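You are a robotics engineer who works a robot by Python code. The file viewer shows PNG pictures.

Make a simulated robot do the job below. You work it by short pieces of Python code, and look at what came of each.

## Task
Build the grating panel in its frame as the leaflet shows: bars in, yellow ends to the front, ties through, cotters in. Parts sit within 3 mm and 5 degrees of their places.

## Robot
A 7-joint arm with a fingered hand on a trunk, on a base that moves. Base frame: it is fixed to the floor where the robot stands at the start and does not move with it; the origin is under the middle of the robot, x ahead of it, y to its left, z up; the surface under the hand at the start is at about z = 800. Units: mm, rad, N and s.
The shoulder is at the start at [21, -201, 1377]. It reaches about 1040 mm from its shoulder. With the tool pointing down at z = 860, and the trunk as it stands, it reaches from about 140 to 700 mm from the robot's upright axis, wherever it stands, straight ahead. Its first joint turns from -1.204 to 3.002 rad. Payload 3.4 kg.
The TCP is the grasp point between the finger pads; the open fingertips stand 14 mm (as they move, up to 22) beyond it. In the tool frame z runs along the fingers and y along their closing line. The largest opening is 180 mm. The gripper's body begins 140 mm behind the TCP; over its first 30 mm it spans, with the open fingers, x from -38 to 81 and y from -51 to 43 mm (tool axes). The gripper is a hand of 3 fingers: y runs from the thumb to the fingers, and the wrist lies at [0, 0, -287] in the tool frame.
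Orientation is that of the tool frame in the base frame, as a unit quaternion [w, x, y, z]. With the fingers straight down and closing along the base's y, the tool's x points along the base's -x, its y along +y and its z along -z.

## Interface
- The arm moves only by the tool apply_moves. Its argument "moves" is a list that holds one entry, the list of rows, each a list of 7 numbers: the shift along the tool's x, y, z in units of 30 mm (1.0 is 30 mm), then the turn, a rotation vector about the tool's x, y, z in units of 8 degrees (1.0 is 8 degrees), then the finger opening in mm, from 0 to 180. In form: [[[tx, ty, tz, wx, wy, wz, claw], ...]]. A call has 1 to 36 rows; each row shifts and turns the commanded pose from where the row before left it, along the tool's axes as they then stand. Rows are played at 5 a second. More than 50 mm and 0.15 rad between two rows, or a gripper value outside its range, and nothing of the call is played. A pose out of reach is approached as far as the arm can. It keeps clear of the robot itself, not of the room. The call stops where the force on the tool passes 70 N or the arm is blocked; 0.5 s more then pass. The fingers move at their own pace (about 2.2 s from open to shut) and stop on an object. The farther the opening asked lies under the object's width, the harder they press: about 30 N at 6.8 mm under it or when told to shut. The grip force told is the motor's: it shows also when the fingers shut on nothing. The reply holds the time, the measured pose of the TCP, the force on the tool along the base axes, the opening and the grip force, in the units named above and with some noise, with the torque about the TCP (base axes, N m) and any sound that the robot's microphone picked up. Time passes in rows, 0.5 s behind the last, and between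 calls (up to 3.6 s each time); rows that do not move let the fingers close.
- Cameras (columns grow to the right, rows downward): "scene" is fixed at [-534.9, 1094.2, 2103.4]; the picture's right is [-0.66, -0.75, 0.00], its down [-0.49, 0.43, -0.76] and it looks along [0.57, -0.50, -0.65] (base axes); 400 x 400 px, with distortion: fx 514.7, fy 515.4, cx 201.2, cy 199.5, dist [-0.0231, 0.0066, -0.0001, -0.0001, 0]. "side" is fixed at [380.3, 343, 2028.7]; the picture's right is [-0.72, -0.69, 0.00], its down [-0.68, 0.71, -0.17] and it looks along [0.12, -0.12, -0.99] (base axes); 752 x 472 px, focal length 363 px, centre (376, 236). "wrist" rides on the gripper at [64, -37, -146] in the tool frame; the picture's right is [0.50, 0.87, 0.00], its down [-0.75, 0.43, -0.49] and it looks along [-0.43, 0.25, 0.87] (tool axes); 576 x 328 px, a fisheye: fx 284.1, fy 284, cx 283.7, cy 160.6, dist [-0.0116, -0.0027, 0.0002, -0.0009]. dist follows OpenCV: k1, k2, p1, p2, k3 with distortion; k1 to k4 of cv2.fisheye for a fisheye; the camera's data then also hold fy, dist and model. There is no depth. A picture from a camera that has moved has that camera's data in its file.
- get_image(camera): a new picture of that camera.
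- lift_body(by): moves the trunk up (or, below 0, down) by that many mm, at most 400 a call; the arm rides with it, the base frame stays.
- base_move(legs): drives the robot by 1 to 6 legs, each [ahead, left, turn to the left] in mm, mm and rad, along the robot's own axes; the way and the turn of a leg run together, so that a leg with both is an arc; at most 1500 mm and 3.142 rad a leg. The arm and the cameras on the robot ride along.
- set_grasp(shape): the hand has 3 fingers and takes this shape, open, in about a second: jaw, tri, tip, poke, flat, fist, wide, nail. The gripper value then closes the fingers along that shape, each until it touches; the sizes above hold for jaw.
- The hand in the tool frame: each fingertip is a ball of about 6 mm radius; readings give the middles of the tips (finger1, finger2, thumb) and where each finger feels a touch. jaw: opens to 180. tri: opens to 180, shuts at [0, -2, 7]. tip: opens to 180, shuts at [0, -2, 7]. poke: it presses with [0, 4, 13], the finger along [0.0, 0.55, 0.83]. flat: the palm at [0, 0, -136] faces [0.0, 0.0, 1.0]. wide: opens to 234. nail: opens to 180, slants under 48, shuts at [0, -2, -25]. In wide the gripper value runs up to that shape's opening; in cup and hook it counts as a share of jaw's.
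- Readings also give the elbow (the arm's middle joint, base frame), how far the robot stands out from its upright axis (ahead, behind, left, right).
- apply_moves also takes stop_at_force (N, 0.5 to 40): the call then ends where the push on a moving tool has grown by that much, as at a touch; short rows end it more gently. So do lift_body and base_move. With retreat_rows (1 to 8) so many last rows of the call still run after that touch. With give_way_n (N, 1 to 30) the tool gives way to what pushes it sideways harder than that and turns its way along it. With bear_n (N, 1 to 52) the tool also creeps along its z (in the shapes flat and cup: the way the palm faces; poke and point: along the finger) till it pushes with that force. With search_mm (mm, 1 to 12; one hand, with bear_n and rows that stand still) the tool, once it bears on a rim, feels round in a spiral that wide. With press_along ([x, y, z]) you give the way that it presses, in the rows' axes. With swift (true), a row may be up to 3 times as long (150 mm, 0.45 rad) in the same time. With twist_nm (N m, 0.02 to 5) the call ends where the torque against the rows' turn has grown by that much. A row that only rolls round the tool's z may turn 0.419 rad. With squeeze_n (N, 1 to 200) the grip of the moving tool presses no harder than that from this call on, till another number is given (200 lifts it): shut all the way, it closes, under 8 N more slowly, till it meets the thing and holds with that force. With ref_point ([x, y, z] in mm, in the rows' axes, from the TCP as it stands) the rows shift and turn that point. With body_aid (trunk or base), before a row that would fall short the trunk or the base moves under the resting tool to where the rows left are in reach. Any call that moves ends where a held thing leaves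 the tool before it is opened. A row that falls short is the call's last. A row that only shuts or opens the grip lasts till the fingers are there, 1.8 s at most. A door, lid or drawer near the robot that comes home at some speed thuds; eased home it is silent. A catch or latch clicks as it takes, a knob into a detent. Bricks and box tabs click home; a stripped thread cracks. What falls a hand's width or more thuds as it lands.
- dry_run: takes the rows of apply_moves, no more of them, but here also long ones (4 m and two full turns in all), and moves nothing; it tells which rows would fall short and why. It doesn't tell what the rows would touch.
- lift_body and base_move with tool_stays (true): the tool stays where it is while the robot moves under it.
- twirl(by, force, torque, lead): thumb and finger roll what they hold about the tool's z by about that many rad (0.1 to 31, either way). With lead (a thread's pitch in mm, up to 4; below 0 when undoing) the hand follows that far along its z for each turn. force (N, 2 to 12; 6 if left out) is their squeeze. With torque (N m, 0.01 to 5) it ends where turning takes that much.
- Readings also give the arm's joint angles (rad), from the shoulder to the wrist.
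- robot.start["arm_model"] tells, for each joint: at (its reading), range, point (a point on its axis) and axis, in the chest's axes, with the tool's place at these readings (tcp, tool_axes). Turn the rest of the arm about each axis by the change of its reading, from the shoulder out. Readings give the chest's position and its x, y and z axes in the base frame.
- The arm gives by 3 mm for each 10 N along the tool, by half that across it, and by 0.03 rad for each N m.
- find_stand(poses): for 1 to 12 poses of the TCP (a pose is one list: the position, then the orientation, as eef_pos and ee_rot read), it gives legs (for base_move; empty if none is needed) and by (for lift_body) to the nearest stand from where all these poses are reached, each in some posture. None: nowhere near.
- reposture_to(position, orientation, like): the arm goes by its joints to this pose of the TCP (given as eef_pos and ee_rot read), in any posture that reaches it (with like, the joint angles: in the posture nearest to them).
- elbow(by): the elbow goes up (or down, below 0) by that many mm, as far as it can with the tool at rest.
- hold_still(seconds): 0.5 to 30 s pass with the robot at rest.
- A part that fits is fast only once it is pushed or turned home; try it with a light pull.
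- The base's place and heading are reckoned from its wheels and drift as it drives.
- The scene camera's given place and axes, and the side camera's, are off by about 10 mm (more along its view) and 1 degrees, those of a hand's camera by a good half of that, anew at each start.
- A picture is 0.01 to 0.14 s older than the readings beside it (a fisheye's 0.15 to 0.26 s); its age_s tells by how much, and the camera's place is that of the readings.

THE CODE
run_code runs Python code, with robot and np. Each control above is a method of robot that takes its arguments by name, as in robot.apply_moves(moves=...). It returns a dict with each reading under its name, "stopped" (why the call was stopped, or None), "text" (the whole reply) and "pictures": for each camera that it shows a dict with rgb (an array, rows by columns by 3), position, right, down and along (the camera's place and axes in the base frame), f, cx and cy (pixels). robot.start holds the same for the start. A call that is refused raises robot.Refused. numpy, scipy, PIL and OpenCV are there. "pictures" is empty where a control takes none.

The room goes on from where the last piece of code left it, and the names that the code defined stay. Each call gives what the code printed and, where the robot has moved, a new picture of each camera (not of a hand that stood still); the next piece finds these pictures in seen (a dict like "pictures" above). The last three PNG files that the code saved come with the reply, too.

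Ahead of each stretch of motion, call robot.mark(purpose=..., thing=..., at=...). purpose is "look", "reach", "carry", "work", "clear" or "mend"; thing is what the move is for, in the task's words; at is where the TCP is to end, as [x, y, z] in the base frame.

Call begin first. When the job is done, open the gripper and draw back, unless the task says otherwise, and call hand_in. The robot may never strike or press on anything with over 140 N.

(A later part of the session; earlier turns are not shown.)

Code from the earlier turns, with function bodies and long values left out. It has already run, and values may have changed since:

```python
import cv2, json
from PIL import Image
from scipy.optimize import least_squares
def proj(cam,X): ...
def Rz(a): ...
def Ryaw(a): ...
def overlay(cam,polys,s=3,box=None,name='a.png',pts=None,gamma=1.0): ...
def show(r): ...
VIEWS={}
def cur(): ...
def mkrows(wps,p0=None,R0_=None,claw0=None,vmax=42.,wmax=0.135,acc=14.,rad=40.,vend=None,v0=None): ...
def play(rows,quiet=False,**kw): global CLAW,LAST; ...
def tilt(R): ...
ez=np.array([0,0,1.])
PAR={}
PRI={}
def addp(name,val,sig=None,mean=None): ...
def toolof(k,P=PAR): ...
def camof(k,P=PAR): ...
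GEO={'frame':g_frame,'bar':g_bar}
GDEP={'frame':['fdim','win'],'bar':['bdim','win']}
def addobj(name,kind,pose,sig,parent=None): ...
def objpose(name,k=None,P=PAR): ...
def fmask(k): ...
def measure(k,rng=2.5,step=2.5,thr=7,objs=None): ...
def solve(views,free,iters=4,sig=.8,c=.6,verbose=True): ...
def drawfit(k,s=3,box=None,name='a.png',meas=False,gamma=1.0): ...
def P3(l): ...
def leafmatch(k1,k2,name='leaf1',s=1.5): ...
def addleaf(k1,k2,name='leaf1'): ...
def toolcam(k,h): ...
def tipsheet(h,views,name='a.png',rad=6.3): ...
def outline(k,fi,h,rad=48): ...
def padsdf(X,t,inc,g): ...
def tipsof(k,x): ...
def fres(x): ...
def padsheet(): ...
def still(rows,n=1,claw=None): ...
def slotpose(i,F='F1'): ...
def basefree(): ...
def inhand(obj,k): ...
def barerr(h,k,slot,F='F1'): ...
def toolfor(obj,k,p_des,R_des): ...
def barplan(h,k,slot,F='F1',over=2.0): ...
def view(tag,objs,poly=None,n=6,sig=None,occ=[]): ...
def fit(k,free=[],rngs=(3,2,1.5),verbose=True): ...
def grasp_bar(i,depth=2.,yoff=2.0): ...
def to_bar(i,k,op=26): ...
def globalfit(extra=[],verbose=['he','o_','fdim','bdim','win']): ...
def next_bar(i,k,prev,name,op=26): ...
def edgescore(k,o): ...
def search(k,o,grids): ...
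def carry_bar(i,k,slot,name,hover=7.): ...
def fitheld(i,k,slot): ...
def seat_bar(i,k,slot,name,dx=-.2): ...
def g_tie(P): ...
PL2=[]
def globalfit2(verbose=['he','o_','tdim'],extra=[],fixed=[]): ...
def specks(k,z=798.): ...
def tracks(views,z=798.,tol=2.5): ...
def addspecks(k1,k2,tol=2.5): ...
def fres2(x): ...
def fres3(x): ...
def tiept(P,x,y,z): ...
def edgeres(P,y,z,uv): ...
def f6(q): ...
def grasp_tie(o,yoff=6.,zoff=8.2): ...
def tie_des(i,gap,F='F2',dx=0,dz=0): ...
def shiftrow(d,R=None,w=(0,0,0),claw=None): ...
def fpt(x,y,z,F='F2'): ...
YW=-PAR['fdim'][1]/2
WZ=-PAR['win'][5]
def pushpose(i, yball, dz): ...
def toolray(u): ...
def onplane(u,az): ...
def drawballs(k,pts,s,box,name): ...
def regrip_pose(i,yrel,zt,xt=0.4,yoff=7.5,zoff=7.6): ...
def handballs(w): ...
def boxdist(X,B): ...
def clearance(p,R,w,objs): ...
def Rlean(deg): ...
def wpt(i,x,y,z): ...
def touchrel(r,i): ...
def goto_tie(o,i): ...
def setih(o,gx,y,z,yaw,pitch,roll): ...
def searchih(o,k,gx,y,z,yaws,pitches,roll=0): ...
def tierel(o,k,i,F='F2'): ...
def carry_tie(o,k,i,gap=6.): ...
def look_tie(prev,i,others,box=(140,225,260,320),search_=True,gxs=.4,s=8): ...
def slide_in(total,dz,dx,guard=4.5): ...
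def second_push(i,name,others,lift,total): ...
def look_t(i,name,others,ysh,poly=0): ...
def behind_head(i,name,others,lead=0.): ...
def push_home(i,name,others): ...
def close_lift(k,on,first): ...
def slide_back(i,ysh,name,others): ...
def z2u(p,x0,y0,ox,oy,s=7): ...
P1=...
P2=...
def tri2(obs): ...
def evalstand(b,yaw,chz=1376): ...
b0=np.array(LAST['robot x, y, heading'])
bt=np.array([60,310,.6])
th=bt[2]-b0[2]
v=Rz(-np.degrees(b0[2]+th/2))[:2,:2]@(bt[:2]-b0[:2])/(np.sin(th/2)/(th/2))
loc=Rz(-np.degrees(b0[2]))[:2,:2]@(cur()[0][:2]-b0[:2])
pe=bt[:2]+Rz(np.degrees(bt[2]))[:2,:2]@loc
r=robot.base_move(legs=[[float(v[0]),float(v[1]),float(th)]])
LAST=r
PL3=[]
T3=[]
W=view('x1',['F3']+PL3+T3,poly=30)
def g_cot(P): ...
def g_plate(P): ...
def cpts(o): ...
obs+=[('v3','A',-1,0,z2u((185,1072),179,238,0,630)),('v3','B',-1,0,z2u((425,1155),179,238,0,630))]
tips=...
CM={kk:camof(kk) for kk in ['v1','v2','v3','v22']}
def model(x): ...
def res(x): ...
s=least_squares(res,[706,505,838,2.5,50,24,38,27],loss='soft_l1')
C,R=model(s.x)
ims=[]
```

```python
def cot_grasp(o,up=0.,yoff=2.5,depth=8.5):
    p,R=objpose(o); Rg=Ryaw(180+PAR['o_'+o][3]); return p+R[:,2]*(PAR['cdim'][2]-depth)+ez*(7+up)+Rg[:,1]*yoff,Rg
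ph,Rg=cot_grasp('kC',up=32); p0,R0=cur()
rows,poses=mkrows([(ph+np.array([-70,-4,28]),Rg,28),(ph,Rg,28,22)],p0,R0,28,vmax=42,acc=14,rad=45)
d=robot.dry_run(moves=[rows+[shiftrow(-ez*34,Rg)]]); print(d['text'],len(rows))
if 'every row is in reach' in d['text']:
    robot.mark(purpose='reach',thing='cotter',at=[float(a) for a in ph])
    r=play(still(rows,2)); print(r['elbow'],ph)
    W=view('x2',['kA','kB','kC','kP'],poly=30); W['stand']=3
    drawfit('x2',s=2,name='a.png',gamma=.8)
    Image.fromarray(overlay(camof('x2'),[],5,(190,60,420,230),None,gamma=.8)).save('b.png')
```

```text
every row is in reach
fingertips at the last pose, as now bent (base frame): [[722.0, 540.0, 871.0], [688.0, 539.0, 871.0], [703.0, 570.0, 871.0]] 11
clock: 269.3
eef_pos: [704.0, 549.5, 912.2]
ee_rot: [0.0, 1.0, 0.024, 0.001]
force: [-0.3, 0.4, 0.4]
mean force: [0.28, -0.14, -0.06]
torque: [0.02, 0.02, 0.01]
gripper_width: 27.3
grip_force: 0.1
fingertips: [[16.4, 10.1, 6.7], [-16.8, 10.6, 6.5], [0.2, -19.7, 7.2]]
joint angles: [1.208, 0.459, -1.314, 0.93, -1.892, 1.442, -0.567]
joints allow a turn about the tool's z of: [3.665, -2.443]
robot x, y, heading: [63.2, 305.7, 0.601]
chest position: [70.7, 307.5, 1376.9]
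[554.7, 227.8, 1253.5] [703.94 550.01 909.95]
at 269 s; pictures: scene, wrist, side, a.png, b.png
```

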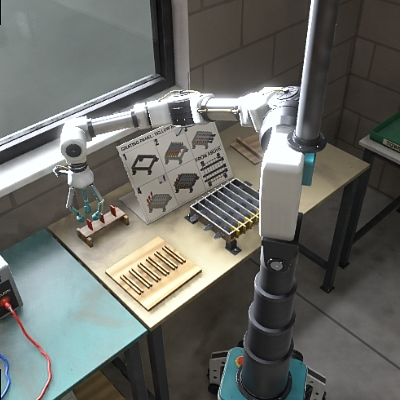

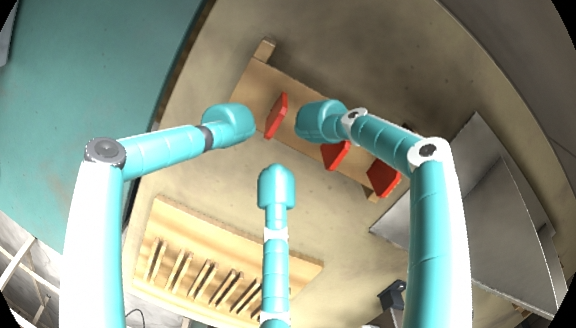

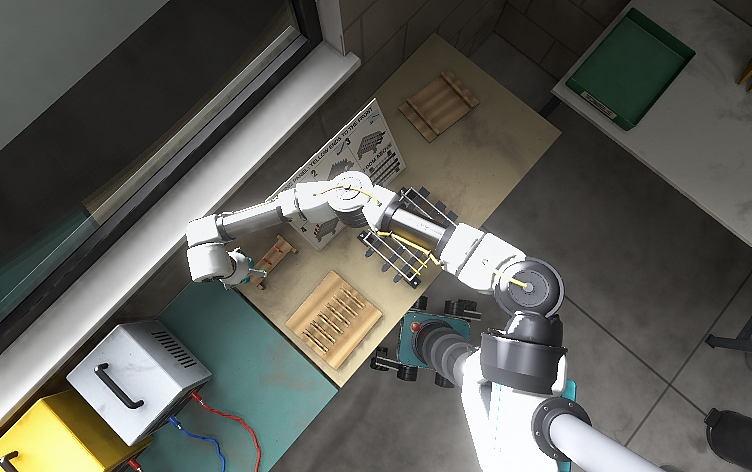

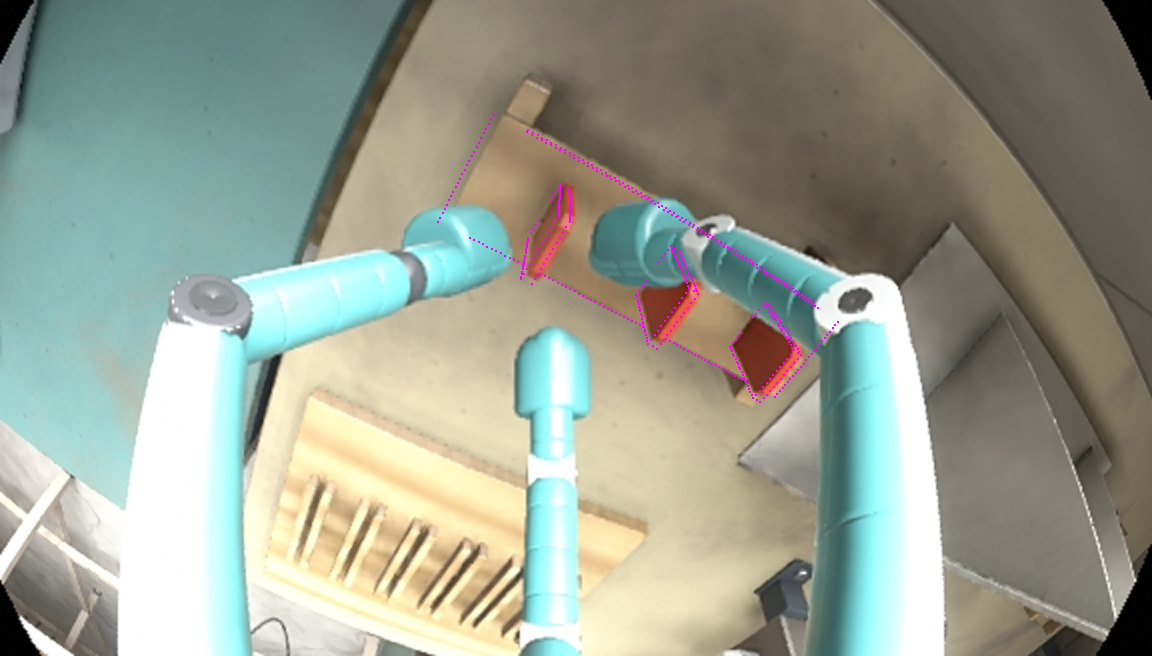

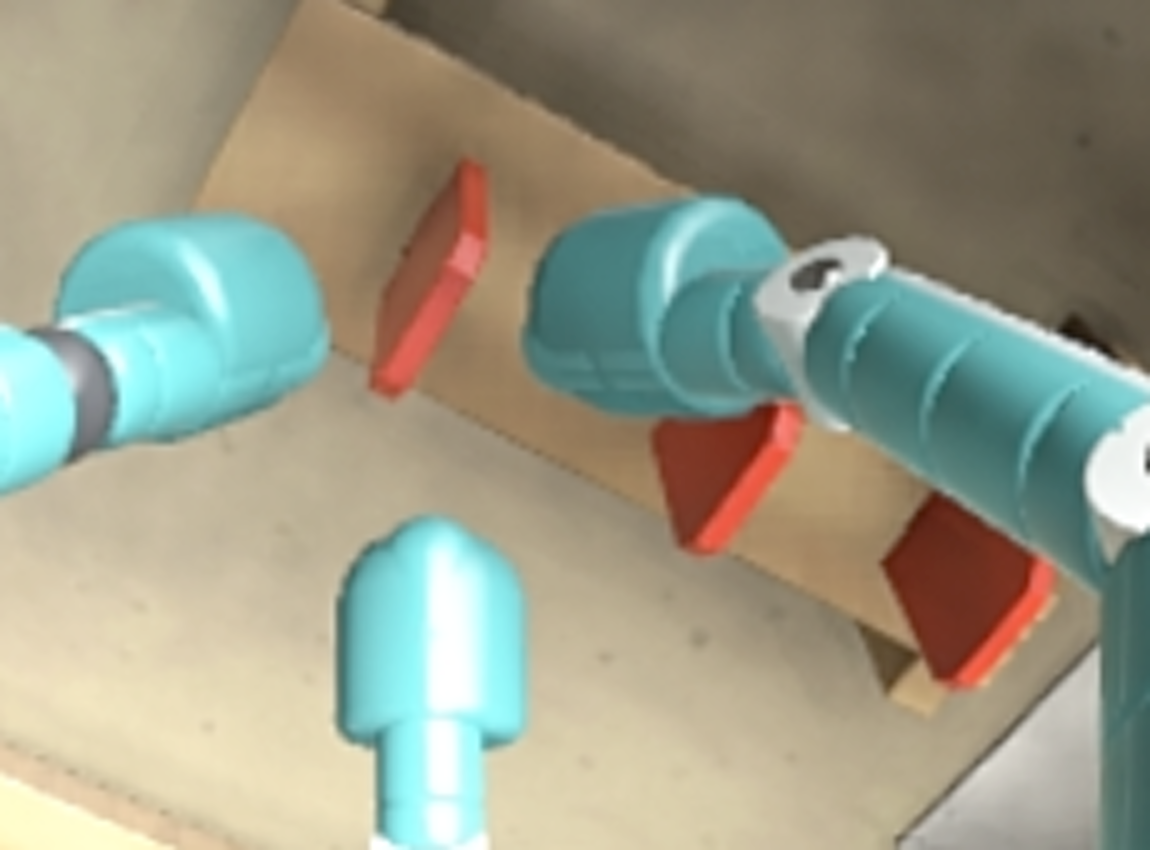

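```python
def g_cot(P):
    w,t,h,tw,tl,pw,pl,pt,ch=P['cdim']; E=[]
    for sy in(-1,1):
        y=sy*t/2; yp=sy*pt/2
        E+=[[[-w/2+ch,y,h],[w/2-ch,y,h]],[[-pw/2,yp,-tl],[pw/2,yp,-tl]]]
        for s in(-1,1):
            E+=[[[s*w/2,y,0],[s*w/2,y,h-ch]],[[s*w/2,y,h-ch],[s*(w/2-ch),y,h]],[[s*w/2,y,0],[s*tw/2,y,0]],[[s*tw/2,y,0],[s*tw/2,y,-tl+pl]],[[s*tw/2,y,-tl+pl],[s*pw/2,yp,-tl]]]
    for s in(-1,1): E+=[[[s*(w/2-ch),-t/2,h],[s*(w/2-ch),t/2,h]],[[s*w/2,-t/2,0],[s*w/2,t/2,0]],[[s*pw/2,-pt/2,-tl],[s*pw/2,pt/2,-tl]]]
    B=[[-w/2,w/2,-t/2,t/2,0,h-ch],[-w/2+ch,w/2-ch,-t/2,t/2,0,h],[-w/2+ch/2,w/2-ch/2,-t/2,t/2,0,h-ch/2],[-tw/2,tw/2,-t/2,t/2,-tl+pl,0],[-pw/2,pw/2,-pt/2,pt/2,-tl,-tl+pl]]
    return np.array(E),np.array(B)
GEO['cot']=g_cot; addp('cdim',[25,4,39,9,30,5,5,4,3],[1.5,.5,2,1.5,2,2,2,.5,1])
addobj('sP','plate',[706.1,502,840.9,2.6,0,0],[3,3,2,1.5,.1,.1]); addp('pdim',[48,164,5],[4,6,1.5])
for n,j in zip('ABC',(-1,0,1)): addobj('s'+n,'cot',[0,50*j,0,0,0,0],[.6,.5,.03,1.5,.2,.5],'sP')
SO=['sP','sA','sB','sC']
for kk in ['v1','v2','v3','v22']:
    VIEWS[kk+'c']={a:b for a,b in VIEWS[kk].items() if not isinstance(a,tuple)}; VIEWS[kk+'c']['objs']=SO[1:]; VIEWS[kk+'c']['occ']=['sP']
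    addp('pose_'+kk+'c',PAR['pose_'+kk].copy(),[1,1,.4,.1,.1,.25])
VIEWS['x2']['objs']=SO
for kk in [a for a in VIEWS['x2'] if isinstance(a,tuple)]: del VIEWS['x2'][kk]
ks=['v1c','v2c','v3c','v22c','x2']
for rng in (3,2,1.5):
    for kk in ks: measure(kk,rng)
    solve(ks,['cdim','pdim']+['o_'+o for o in SO]+['pose_'+kk for kk in ks],iters=3,verbose=rng==1.5)
drawfit('x2',s=6,box=(230,50,420,220),name='b.png',gamma=.8)
```

```text
n 244 median|r| 0.105
  cdim [25.49  3.98 39.6   9.05 30.14  5.03  5.    4.    3.08] +- [0.6  0.16 0.62 1.46 1.2  1.96 2.   0.5  0.39]
  pdim [ 49.29 169.27   5.  ] +- [1.06 0.9  1.5 ]
  o_sP [706.77 501.23 840.65   3.07  -0.     0.01] +- [0.72 0.63 0.67 0.31 0.1  0.1 ]
  o_sA [ -0.11 -49.99   0.     0.27  -0.    -0.  ] +- [0.45 0.34 0.03 0.84 0.2  0.4 ]
  o_sB [ 0.05 -0.06  0.    0.1  -0.01  0.01] +- [0.42 0.34 0.03 0.93 0.2  0.39]
  o_sC [ 0.14 49.97 -0.   -0.58 -0.01  0.11] +- [0.47 0.33 0.03 0.78 0.2  0.35]
  pose_v1c [ 0.01 -0.57 -0.65 -0.05 -0.15 -0.1 ] +- [0.93 0.92 0.39 0.09 0.09 0.14]
  pose_v2c [ 0.55 -0.9  -0.41 -0.02 -0.04 -0.08] +- [0.92 0.88 0.39 0.09 0.09 0.15]
  pose_v3c [ 0.3   0.49  0.11 -0.01  0.09 -0.12] +- [0.95 0.83 0.39 0.1  0.1  0.17]
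  pose_v22c [-0.45  0.24  0.25 -0.07  0.01 -0.09] +- [0.91 0.82 0.38 0.1  0.09 0.17]
  pose_x2 [-0.19  0.19 -0.03 -0.01  0.02 -0.01] +- [0.63 0.58 0.59 0.14 0.15 0.14]
at 269 s; pictures: b.png
```

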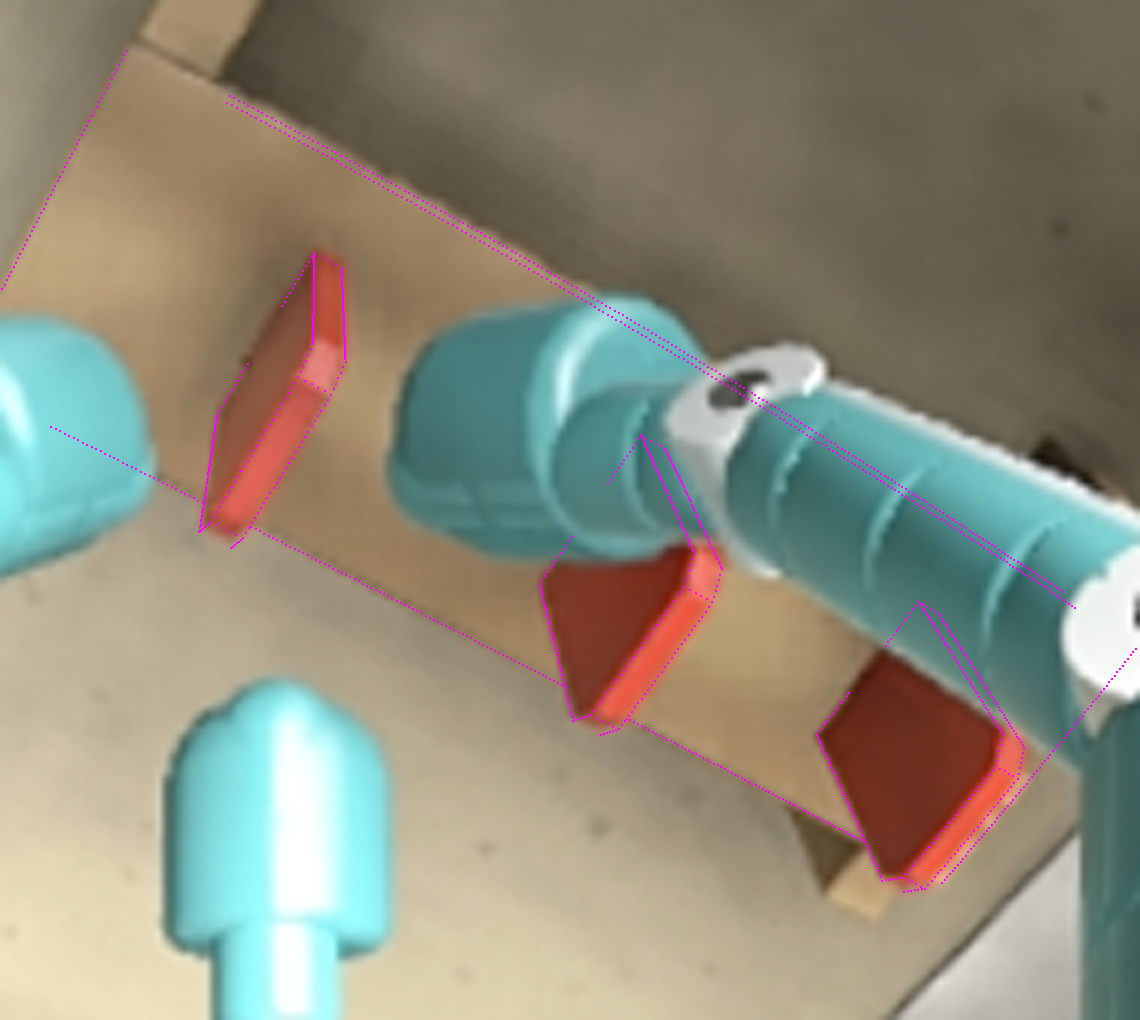

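```python
def cot_grasp(o,k=None,up=0.,yoff=2.2,depth=8.5):
    p,R=objpose(o); Rg=Ryaw(180+np.degrees(np.arctan2(R[1,0],R[0,0]))); return p+R[:,2]*(PAR['cdim'][2]-depth)+ez*(7+up)+Rg[:,1]*yoff,Rg
pg,Rg=cot_grasp('sC'); p0,R0=toolof('x2')
rows,poses=mkrows([(pg,Rg,26)],p0-ez*1.0,R0,28,vmax=12,acc=6)
robot.mark(purpose='reach',thing='cotter',at=[float(a) for a in pg])
r=play(still(rows,2)); print(pg)
W=view('x3',SO,poly=30); W['stand']=3
for o in SO: PRI['o_'+o][0][:]=PAR['o_'+o]
fit('x3',[]); print('in hand',inhand('sC','x3').round(2))
drawfit('x3',s=6,box=(210,50,400,220),name='b.png',gamma=.8)
```

```text
clock: 270.6
eef_pos: [704.7, 549.3, 881.6]
ee_rot: [0.0, 1.0, 0.022, 0.0]
force: [0.6, 0.3, 0.6]
mean force: [0.14, -0.11, 0.26]
torque: [0.0, 0.0, -0.01]
gripper_width: 25.6
grip_force: 0.0
fingertips: [[16.4, 10.1, 6.7], [-16.8, 10.6, 6.5], [0.5, -18.8, 6.4]]
joint angles: [1.175, 0.431, -1.321, 0.867, -1.901, 1.395, -0.597]
joints allow a turn about the tool's z of: [3.665, -2.269]
robot x, y, heading: [63.1, 305.7, 0.601]
chest position: [70.7, 307.6, 1376.9]
[704.32 548.87 878.76]
n 193 median|r| 0.195
  pose_x3 [-1.95  0.16 -0.33 -0.01  0.02  0.06] +- [0.17 0.11 0.27 0.11 0.13 0.1 ]
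in hand [ -1.13  -1.64 -40.23 179.9   -0.04   0.15]
at 271 s; pictures: scene, wrist, side, b.png
```

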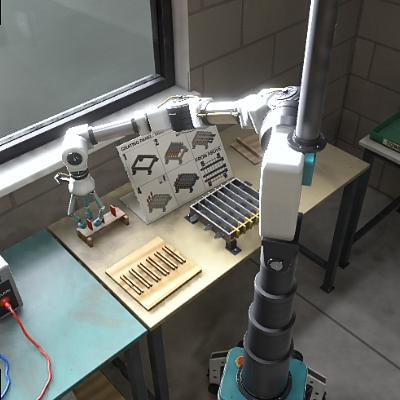

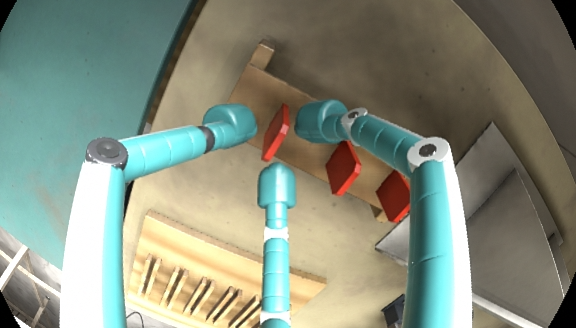

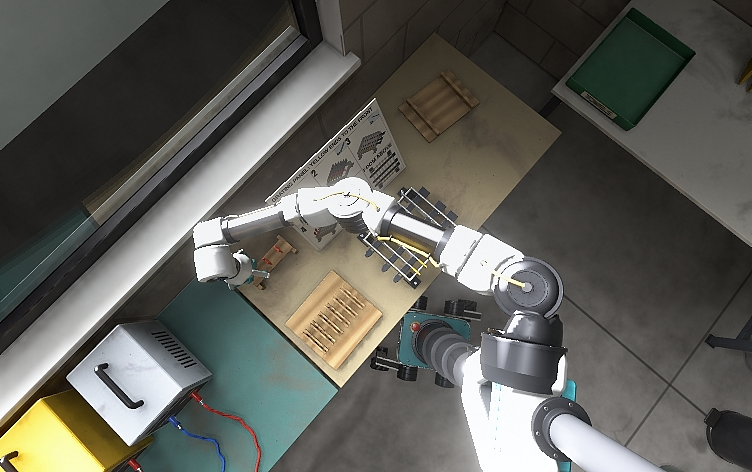

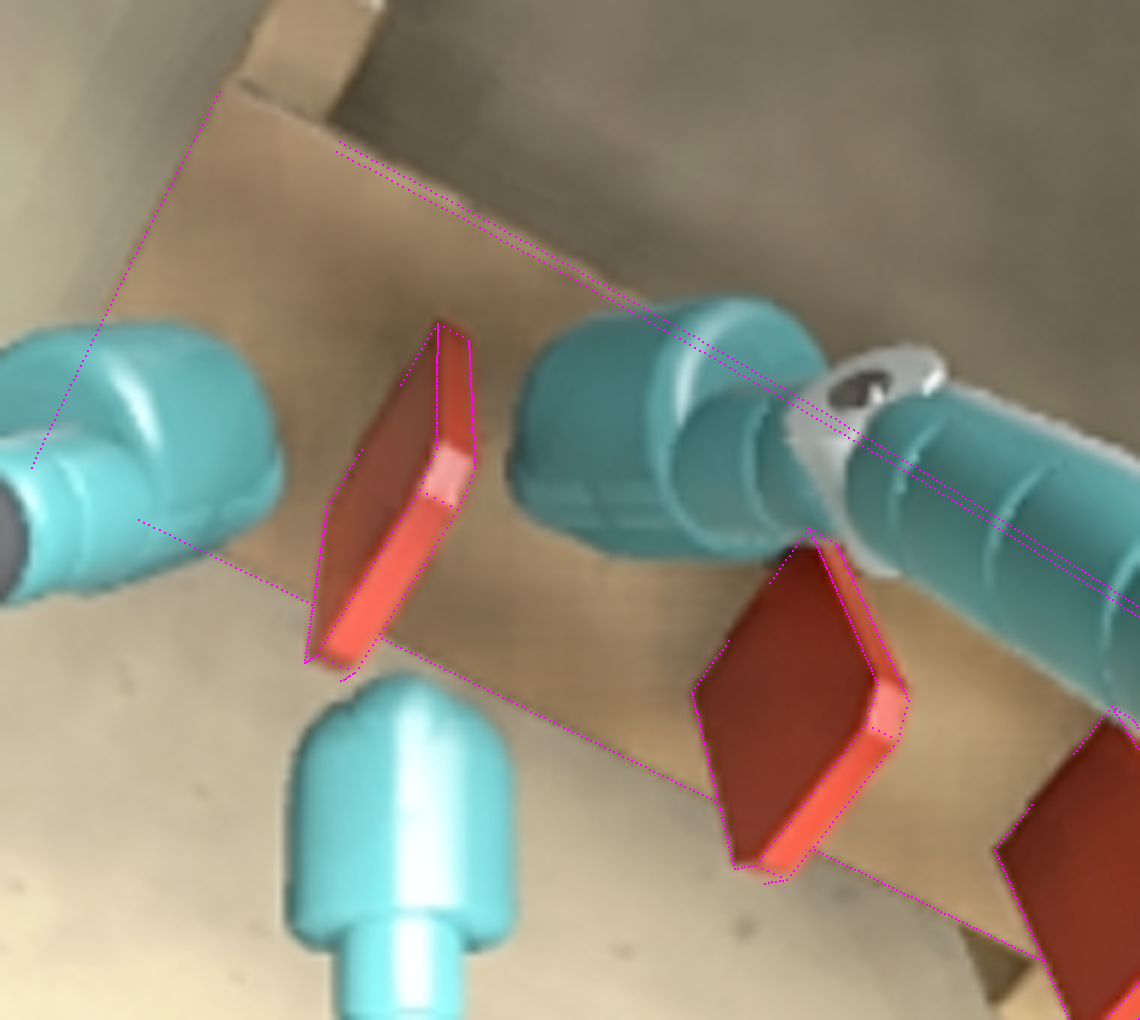

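```python
ks=['v1c','v2c','v3c','v22c','x2','x3']
for o in ['sA','sB','sC']: PRI['o_'+o][0][:]=[0,50*'ABC'.index(o[1])-50,0,0,0,0]
PRI['o_sP'][0][:]=[706.1,502,840.9,2.6,0,0]
for rng in (2,1.5):
    for kk in ks: measure(kk,rng)
    solve(ks,['cdim','pdim']+['o_'+o for o in SO]+['pose_'+kk for kk in ks],iters=3,verbose=rng==1.5)
ih=inhand('sC','x3'); print(ih)
robot.mark(purpose='reach',thing='cotter',at=[float(a) for a in cur()[0]-ez*2])
r=play([[-ih[0]*.8/30,0,2.0/30,0,0,0,18]]+[[0,0,0,0,0,0,0]]*3,squeeze_n=15)
W=view('x4',SO,poly=0); W['stand']=3
addobj('hc1','cot',ih+[0,.4,2,0,0,0],[1.5,1.5,1,5,3,3],'tool'); W['objs']=['sP','sA','sB','hc1']
fit('x4',['o_hc1'],rngs=(4,3,2,1.5))
drawfit('x4',s=8,box=(220,70,350,190),name='b.png',gamma=.8)
```

```text
n 438 median|r| 0.113
  cdim [25.79  4.02 39.89  9.05 30.27  5.07  5.    4.    3.68] +- [0.25 0.1  0.43 1.46 1.2  1.96 2.   0.5  0.21]
  pdim [ 49.87 169.62   5.  ] +- [0.64 0.83 1.44]
  o_sP [707.75 501.2  840.36   3.     0.     0.  ] +- [0.54 0.54 0.58 0.22 0.1  0.09]
  o_sA [ -0.22 -50.09   0.     0.37  -0.     0.03] +- [0.34 0.32 0.03 0.71 0.19 0.37]
  o_sB [ 0.07 -0.04  0.   -0.03 -0.    0.1 ] +- [0.3  0.31 0.03 0.64 0.19 0.34]
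  o_sC [ 0.3  50.05 -0.   -0.44  0.02  0.2 ] +- [0.35 0.32 0.03 0.51 0.19 0.29]
  pose_v1c [ 0.15 -0.65 -0.65 -0.05 -0.16 -0.19] +- [0.92 0.91 0.39 0.08 0.09 0.13]
  pose_v2c [ 0.7  -0.95 -0.39 -0.02 -0.05 -0.16] +- [0.92 0.87 0.39 0.09 0.09 0.14]
  pose_v3c [ 0.34  0.37  0.12 -0.01  0.09 -0.16] +- [0.94 0.82 0.39 0.1  0.1  0.17]
  pose_v22c [-0.38  0.24  0.28 -0.07  0.   -0.07] +- [0.91 0.8  0.37 0.1  0.09 0.17]
  pose_x2 [ 0.62  0.17  0.06  0.   -0.02 -0.04] +- [0.49 0.45 0.51 0.13 0.14 0.13]
  pose_x3 [-1.05  0.15 -0.24 -0.    0.    0.03] +- [0.49 0.45 0.48 0.13 0.14 0.13]
[ -1.42  -1.69 -40.61 179.99   0.01   0.22]
clock: 272.6
eef_pos: [706.2, 547.8, 878.6]
ee_rot: [0.0, 1.0, 0.022, 0.0]
force: [0.2, -0.4, 0.2]
mean force: [-0.18, -0.29, 0.06]
torque: [0.02, 0.01, 0.03]
gripper_width: 3.2
grip_force: 14.8
fingertips: [[3.8, 4.0, 6.3], [-2.6, 3.6, 6.3], [-0.4, -6.8, 5.6]]
touch: [-, -, [0.4, -4.0, 5.2]]
joint angles: [1.171, 0.429, -1.321, 0.86, -1.901, 1.389, -0.6]
joints allow a turn about the tool's z of: [3.665, -2.269]
robot x, y, heading: [63.1, 305.7, 0.601]
chest position: [70.7, 307.6, 1376.9]
n 98 median|r| 0.156
  pose_x4 [-0.6   0.84 -0.46  0.    0.02 -0.02] +- [0.24 0.21 0.36 0.13 0.14 0.13]
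  o_hc1 [ -1.02  -1.89 -38.61 181.18  -0.21  -0.1 ] +- [1.35 1.09 1.   4.22 2.88 2.48]
at 273 s; pictures: scene, wrist, side, b.png
```

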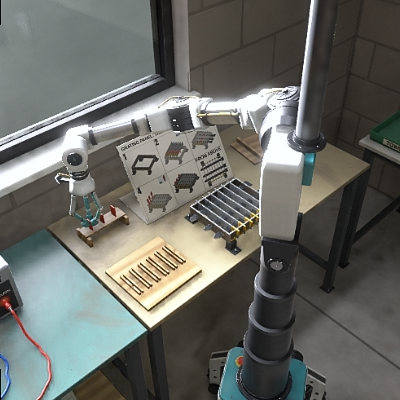

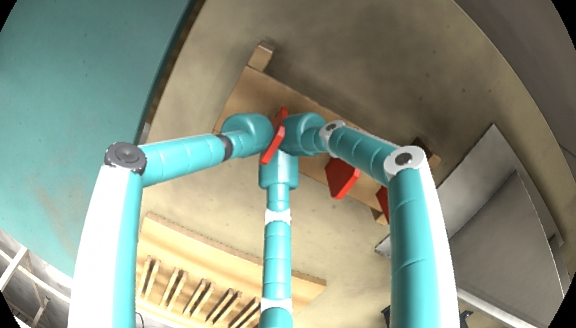

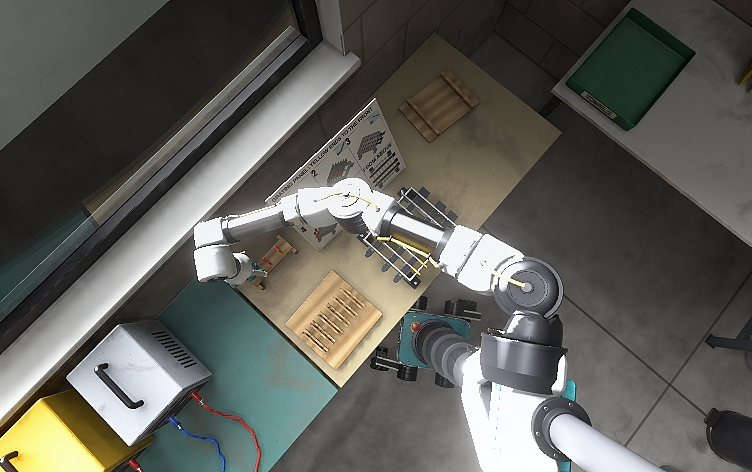

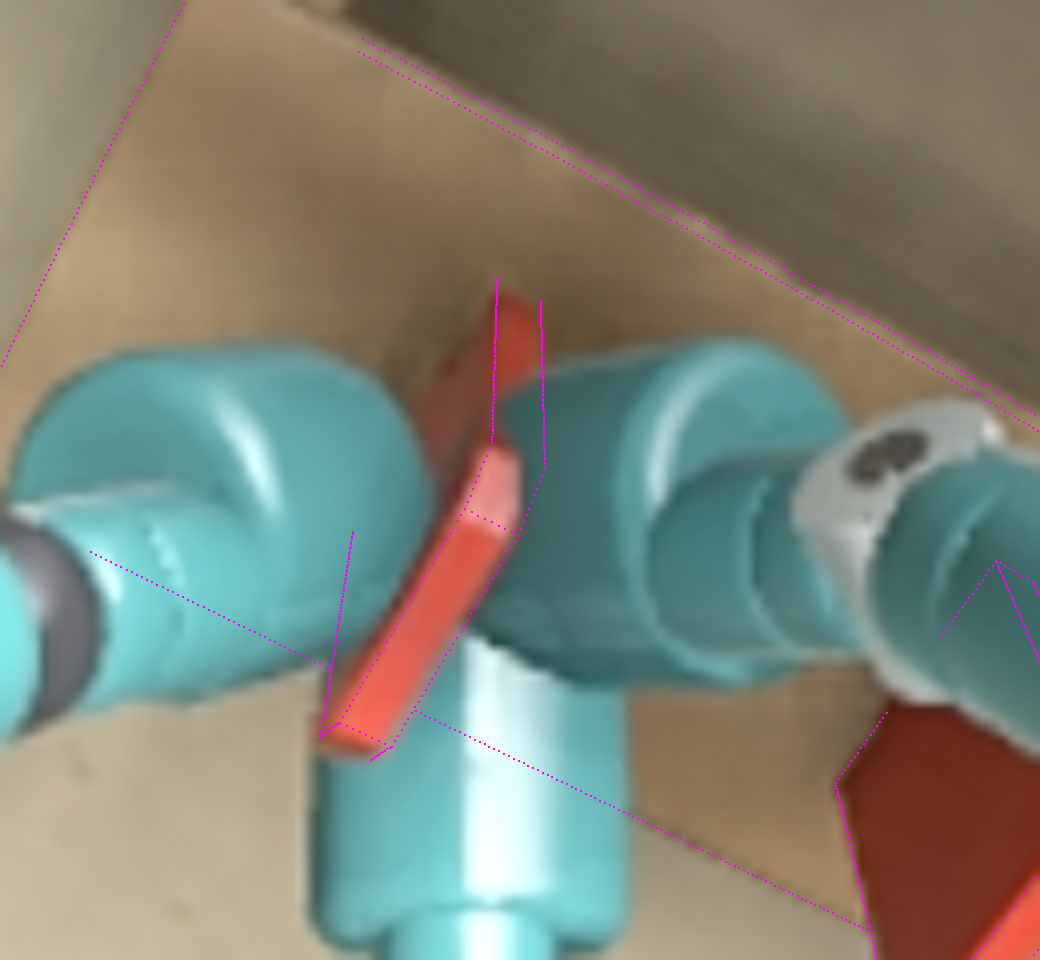

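```python
def redmap(k):
    a=VIEWS[k]['rgbf']; return ((a[...,0]-a[...,1])/(a[...,0]+a[...,1]+a[...,2]+30))
def unmask_red(k,rad=3):
    v=VIEWS[k]; v.pop('mask',None); m=fmask(k).copy(); red=(redmap(k)>.17).astype(np.uint8)
    red=cv2.dilate(red,np.ones((2*rad+1,2*rad+1),np.uint8)); m[red>0]=0; m[:3]=1;m[-3:]=1;m[:,:3]=1;m[:,-3:]=1; v['mask']=m
def cot_des(i,dz,dy=0.,dx=0.,k=None):
    p,R=objpose('u%d'%i,k); pF,RF3=objpose('F3',k); c=p+R[:,0]*PAR['tdim'][8]+R[:,2]*PAR['tdim'][3]/2
    return c+RF3@np.array([dx,dy,dz]),RF3
unmask_red('x4')
PAR['o_hc1'][:]=[-.3,-1.5,-37,181,0,0]; PRI['o_hc1'][0][:]=PAR['o_hc1']; PRI['o_hc1'][1][:]=[1.5,1,1.2,5,2,2]
fit('x4',['o_hc1'],rngs=(3,2,1.5))
drawfit('x4',s=8,box=(220,70,350,190),name='a.png',gamma=.8,meas=True)
def carry_cot(o,k,i):
    pt,Rt=toolfor(o,k,*cot_des(i,PAR['cdim'][4]+5,dy=4.5)); p0,R0=toolof(k)
    # keep the hand upright until the in-hand tilt is measured in free air
    Rt=Ryaw(tilt(Rt)[0])
    wps=[(p0+ez*20,None,0,9),(p0+ez*52,None,0,18),(np.array([p0[0]-75,p0[1]-12,p0[2]+72]),None,0,42),(pt+np.array([40,62,30]),Rt,0,42),(pt+np.array([3,10,16]),Rt,0,20),(pt,Rt,0,9)]
    rows,poses=mkrows(wps,p0,R0,0,vmax=42,acc=12,rad=22)
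    for p,R in poses: print(np.round(p,1))
    return rows,pt
rows,pt=carry_cot('hc1','x4',0)
d=robot.dry_run(moves=[rows+[shiftrow(-ez*36,Ryaw(182))]]); print(d['text'],len(rows))
```

```text
n 144 median|r| 0.146
  pose_x4 [-0.59  0.84 -0.47  0.01  0.02 -0.03] +- [0.24 0.21 0.35 0.13 0.14 0.12]
  o_hc1 [ -0.57  -1.81 -37.41 180.42   0.2   -1.12] +- [0.79 0.51 1.02 0.67 1.06 0.73]
[705.2 549.2 886.7]
[705.2 549.2 895.5]
[705.2 549.2 907.2]
[703.6 548.9 923.4]
[691.3 546.9 934. ]
[661.7 542.2 941.9]
[626.  530.6 950. ]
[597.3 502.3 951.8]
[569.2 472.6 953. ]
[541.2 442.9 954.3]
[513.1 413.2 955.5]
[485.1 383.5 956.8]
[457.  353.8 958. ]
[431.1 326.4 959.1]
[413.2 306.6 958.9]
[401.3 291.5 956.3]
[390.3 276.  952.2]
[379.4 260.7 948. ]
[374.2 252.2 943.1]
[372.3 247.3 936.6]
[371.1 243.2 930. ]
every row is in reach
fingertips at the last pose, as now bent (base frame): [[375.0, 241.0, 888.0], [368.0, 240.0, 887.0], [371.0, 251.0, 888.0]] 21
at 273 s; pictures: scene, wrist, side, a.png
```

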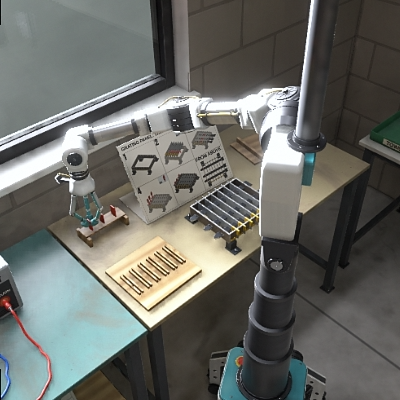

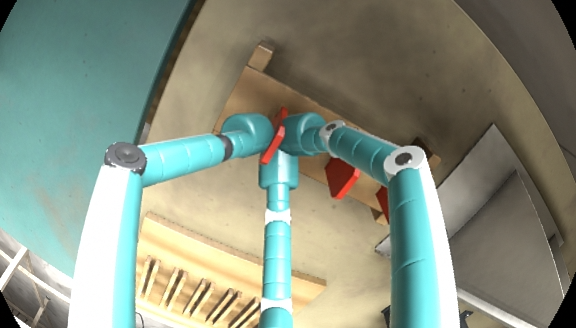

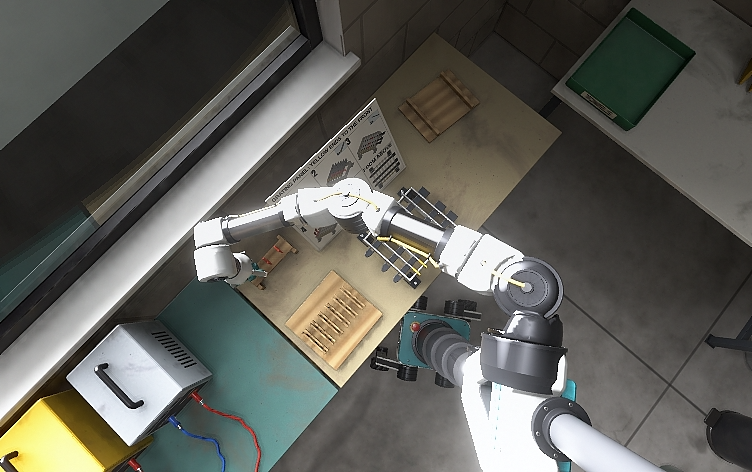

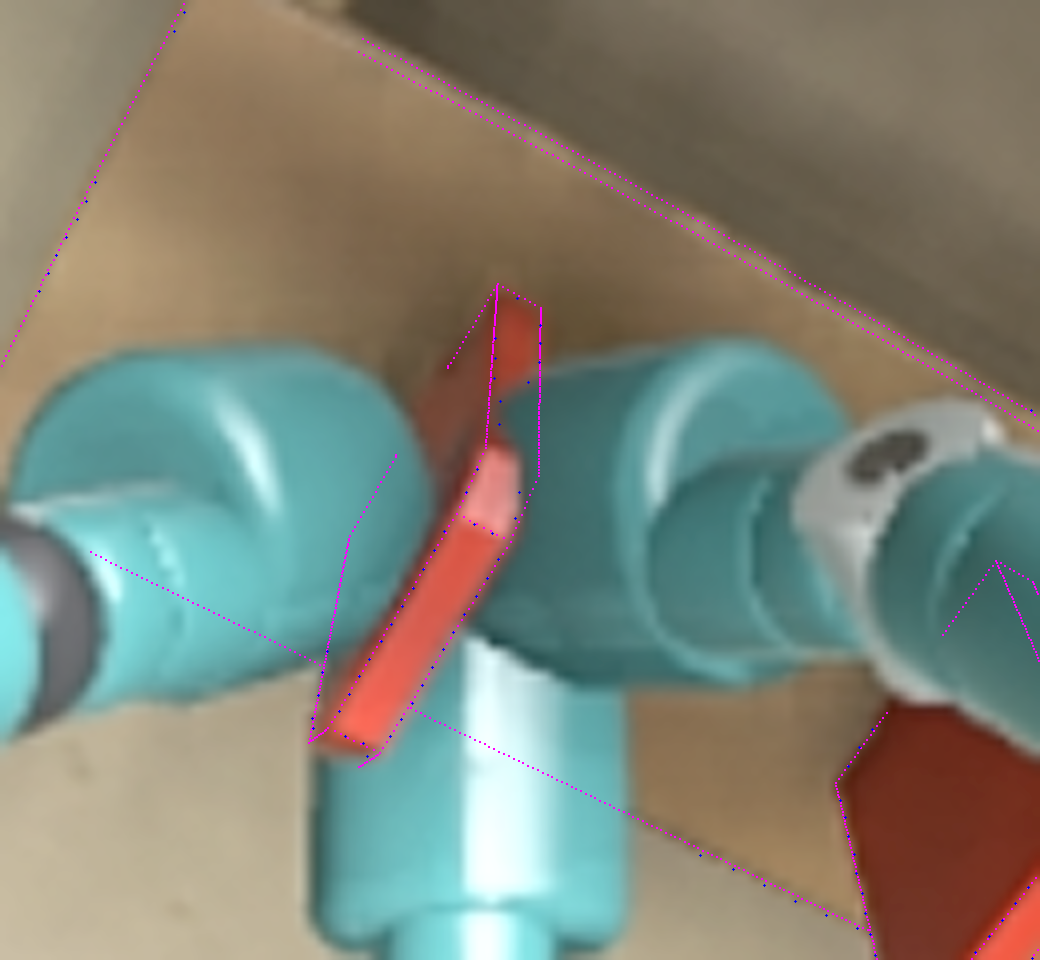

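```python
def carry_cot(o,k,i,dy=10.,dz=6.):
    p,R=objpose(o,k); p0,R0=toolof(k); c,RF3=cot_des(i,PAR['cdim'][4]+dz,dy=dy)
    Rt=Ryaw(180+PAR['o_F3'][3]); pt=c-Rt@R0.T@(p-p0)
    wps=[(p0+ez*20,None,0,9),(p0+ez*52,None,0,18),(np.array([p0[0]-75,p0[1]-4,p0[2]+72]),None,0,42),(pt+np.array([40,62,26]),Rt,0,42),(pt+np.array([4,12,12]),Rt,0,20),(pt,Rt,0,9)]
    rows,poses=mkrows(wps,p0,R0,0,vmax=42,acc=12,rad=22)
    return rows,pt
rows,pt=carry_cot('hc1','x4',0)
robot.mark(purpose='carry',thing='cotter',at=[float(a) for a in pt])
r=play(still(rows,2)); print(pt, r['elbow'])
addobj('hc2','cot',PAR['o_hc1'].copy(),[2,2,.8,5,3,4],'tool')
W=view('x5',['F3']+PL3+T3+['hc2'],poly=0); W['stand']=3; unmask_red('x5')
drawfit('x5',s=2,name='a.png',gamma=.8)
drawfit('x5',s=9,box=(225,70,345,180),name='b.png',gamma=.7)
Image.fromarray(overlay(camof('x5'),[],9,(225,70,345,180),None,gamma=.7)).save('c.png')
```

```text
clock: 277.3
eef_pos: [370.2, 250.2, 931.5]
ee_rot: [0.002, 1.0, 0.019, 0.003]
force: [-0.4, -0.2, 0.1]
mean force: [0.18, 0.12, -0.64]
torque: [-0.01, 0.01, 0.03]
gripper_width: 3.2
grip_force: 15.3
fingertips: [[3.8, 4.0, 6.3], [-2.6, 3.6, 6.3], [-0.4, -6.8, 5.6]]
touch: [-, -, [-0.1, -3.6, 5.9]]
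joint angles: [0.887, 1.262, -1.412, 2.47, -2.096, 1.433, 0.223]
joints allow a turn about the tool's z of: [2.793, -3.316]
robot x, y, heading: [63.1, 305.7, 0.601]
chest position: [69.5, 305.3, 1376.1]
[371.   249.43 931.07] [492.4, -73.4, 1287.3]
at 277 s; pictures: scene, wrist, side, a.png, b.png, c.png
```

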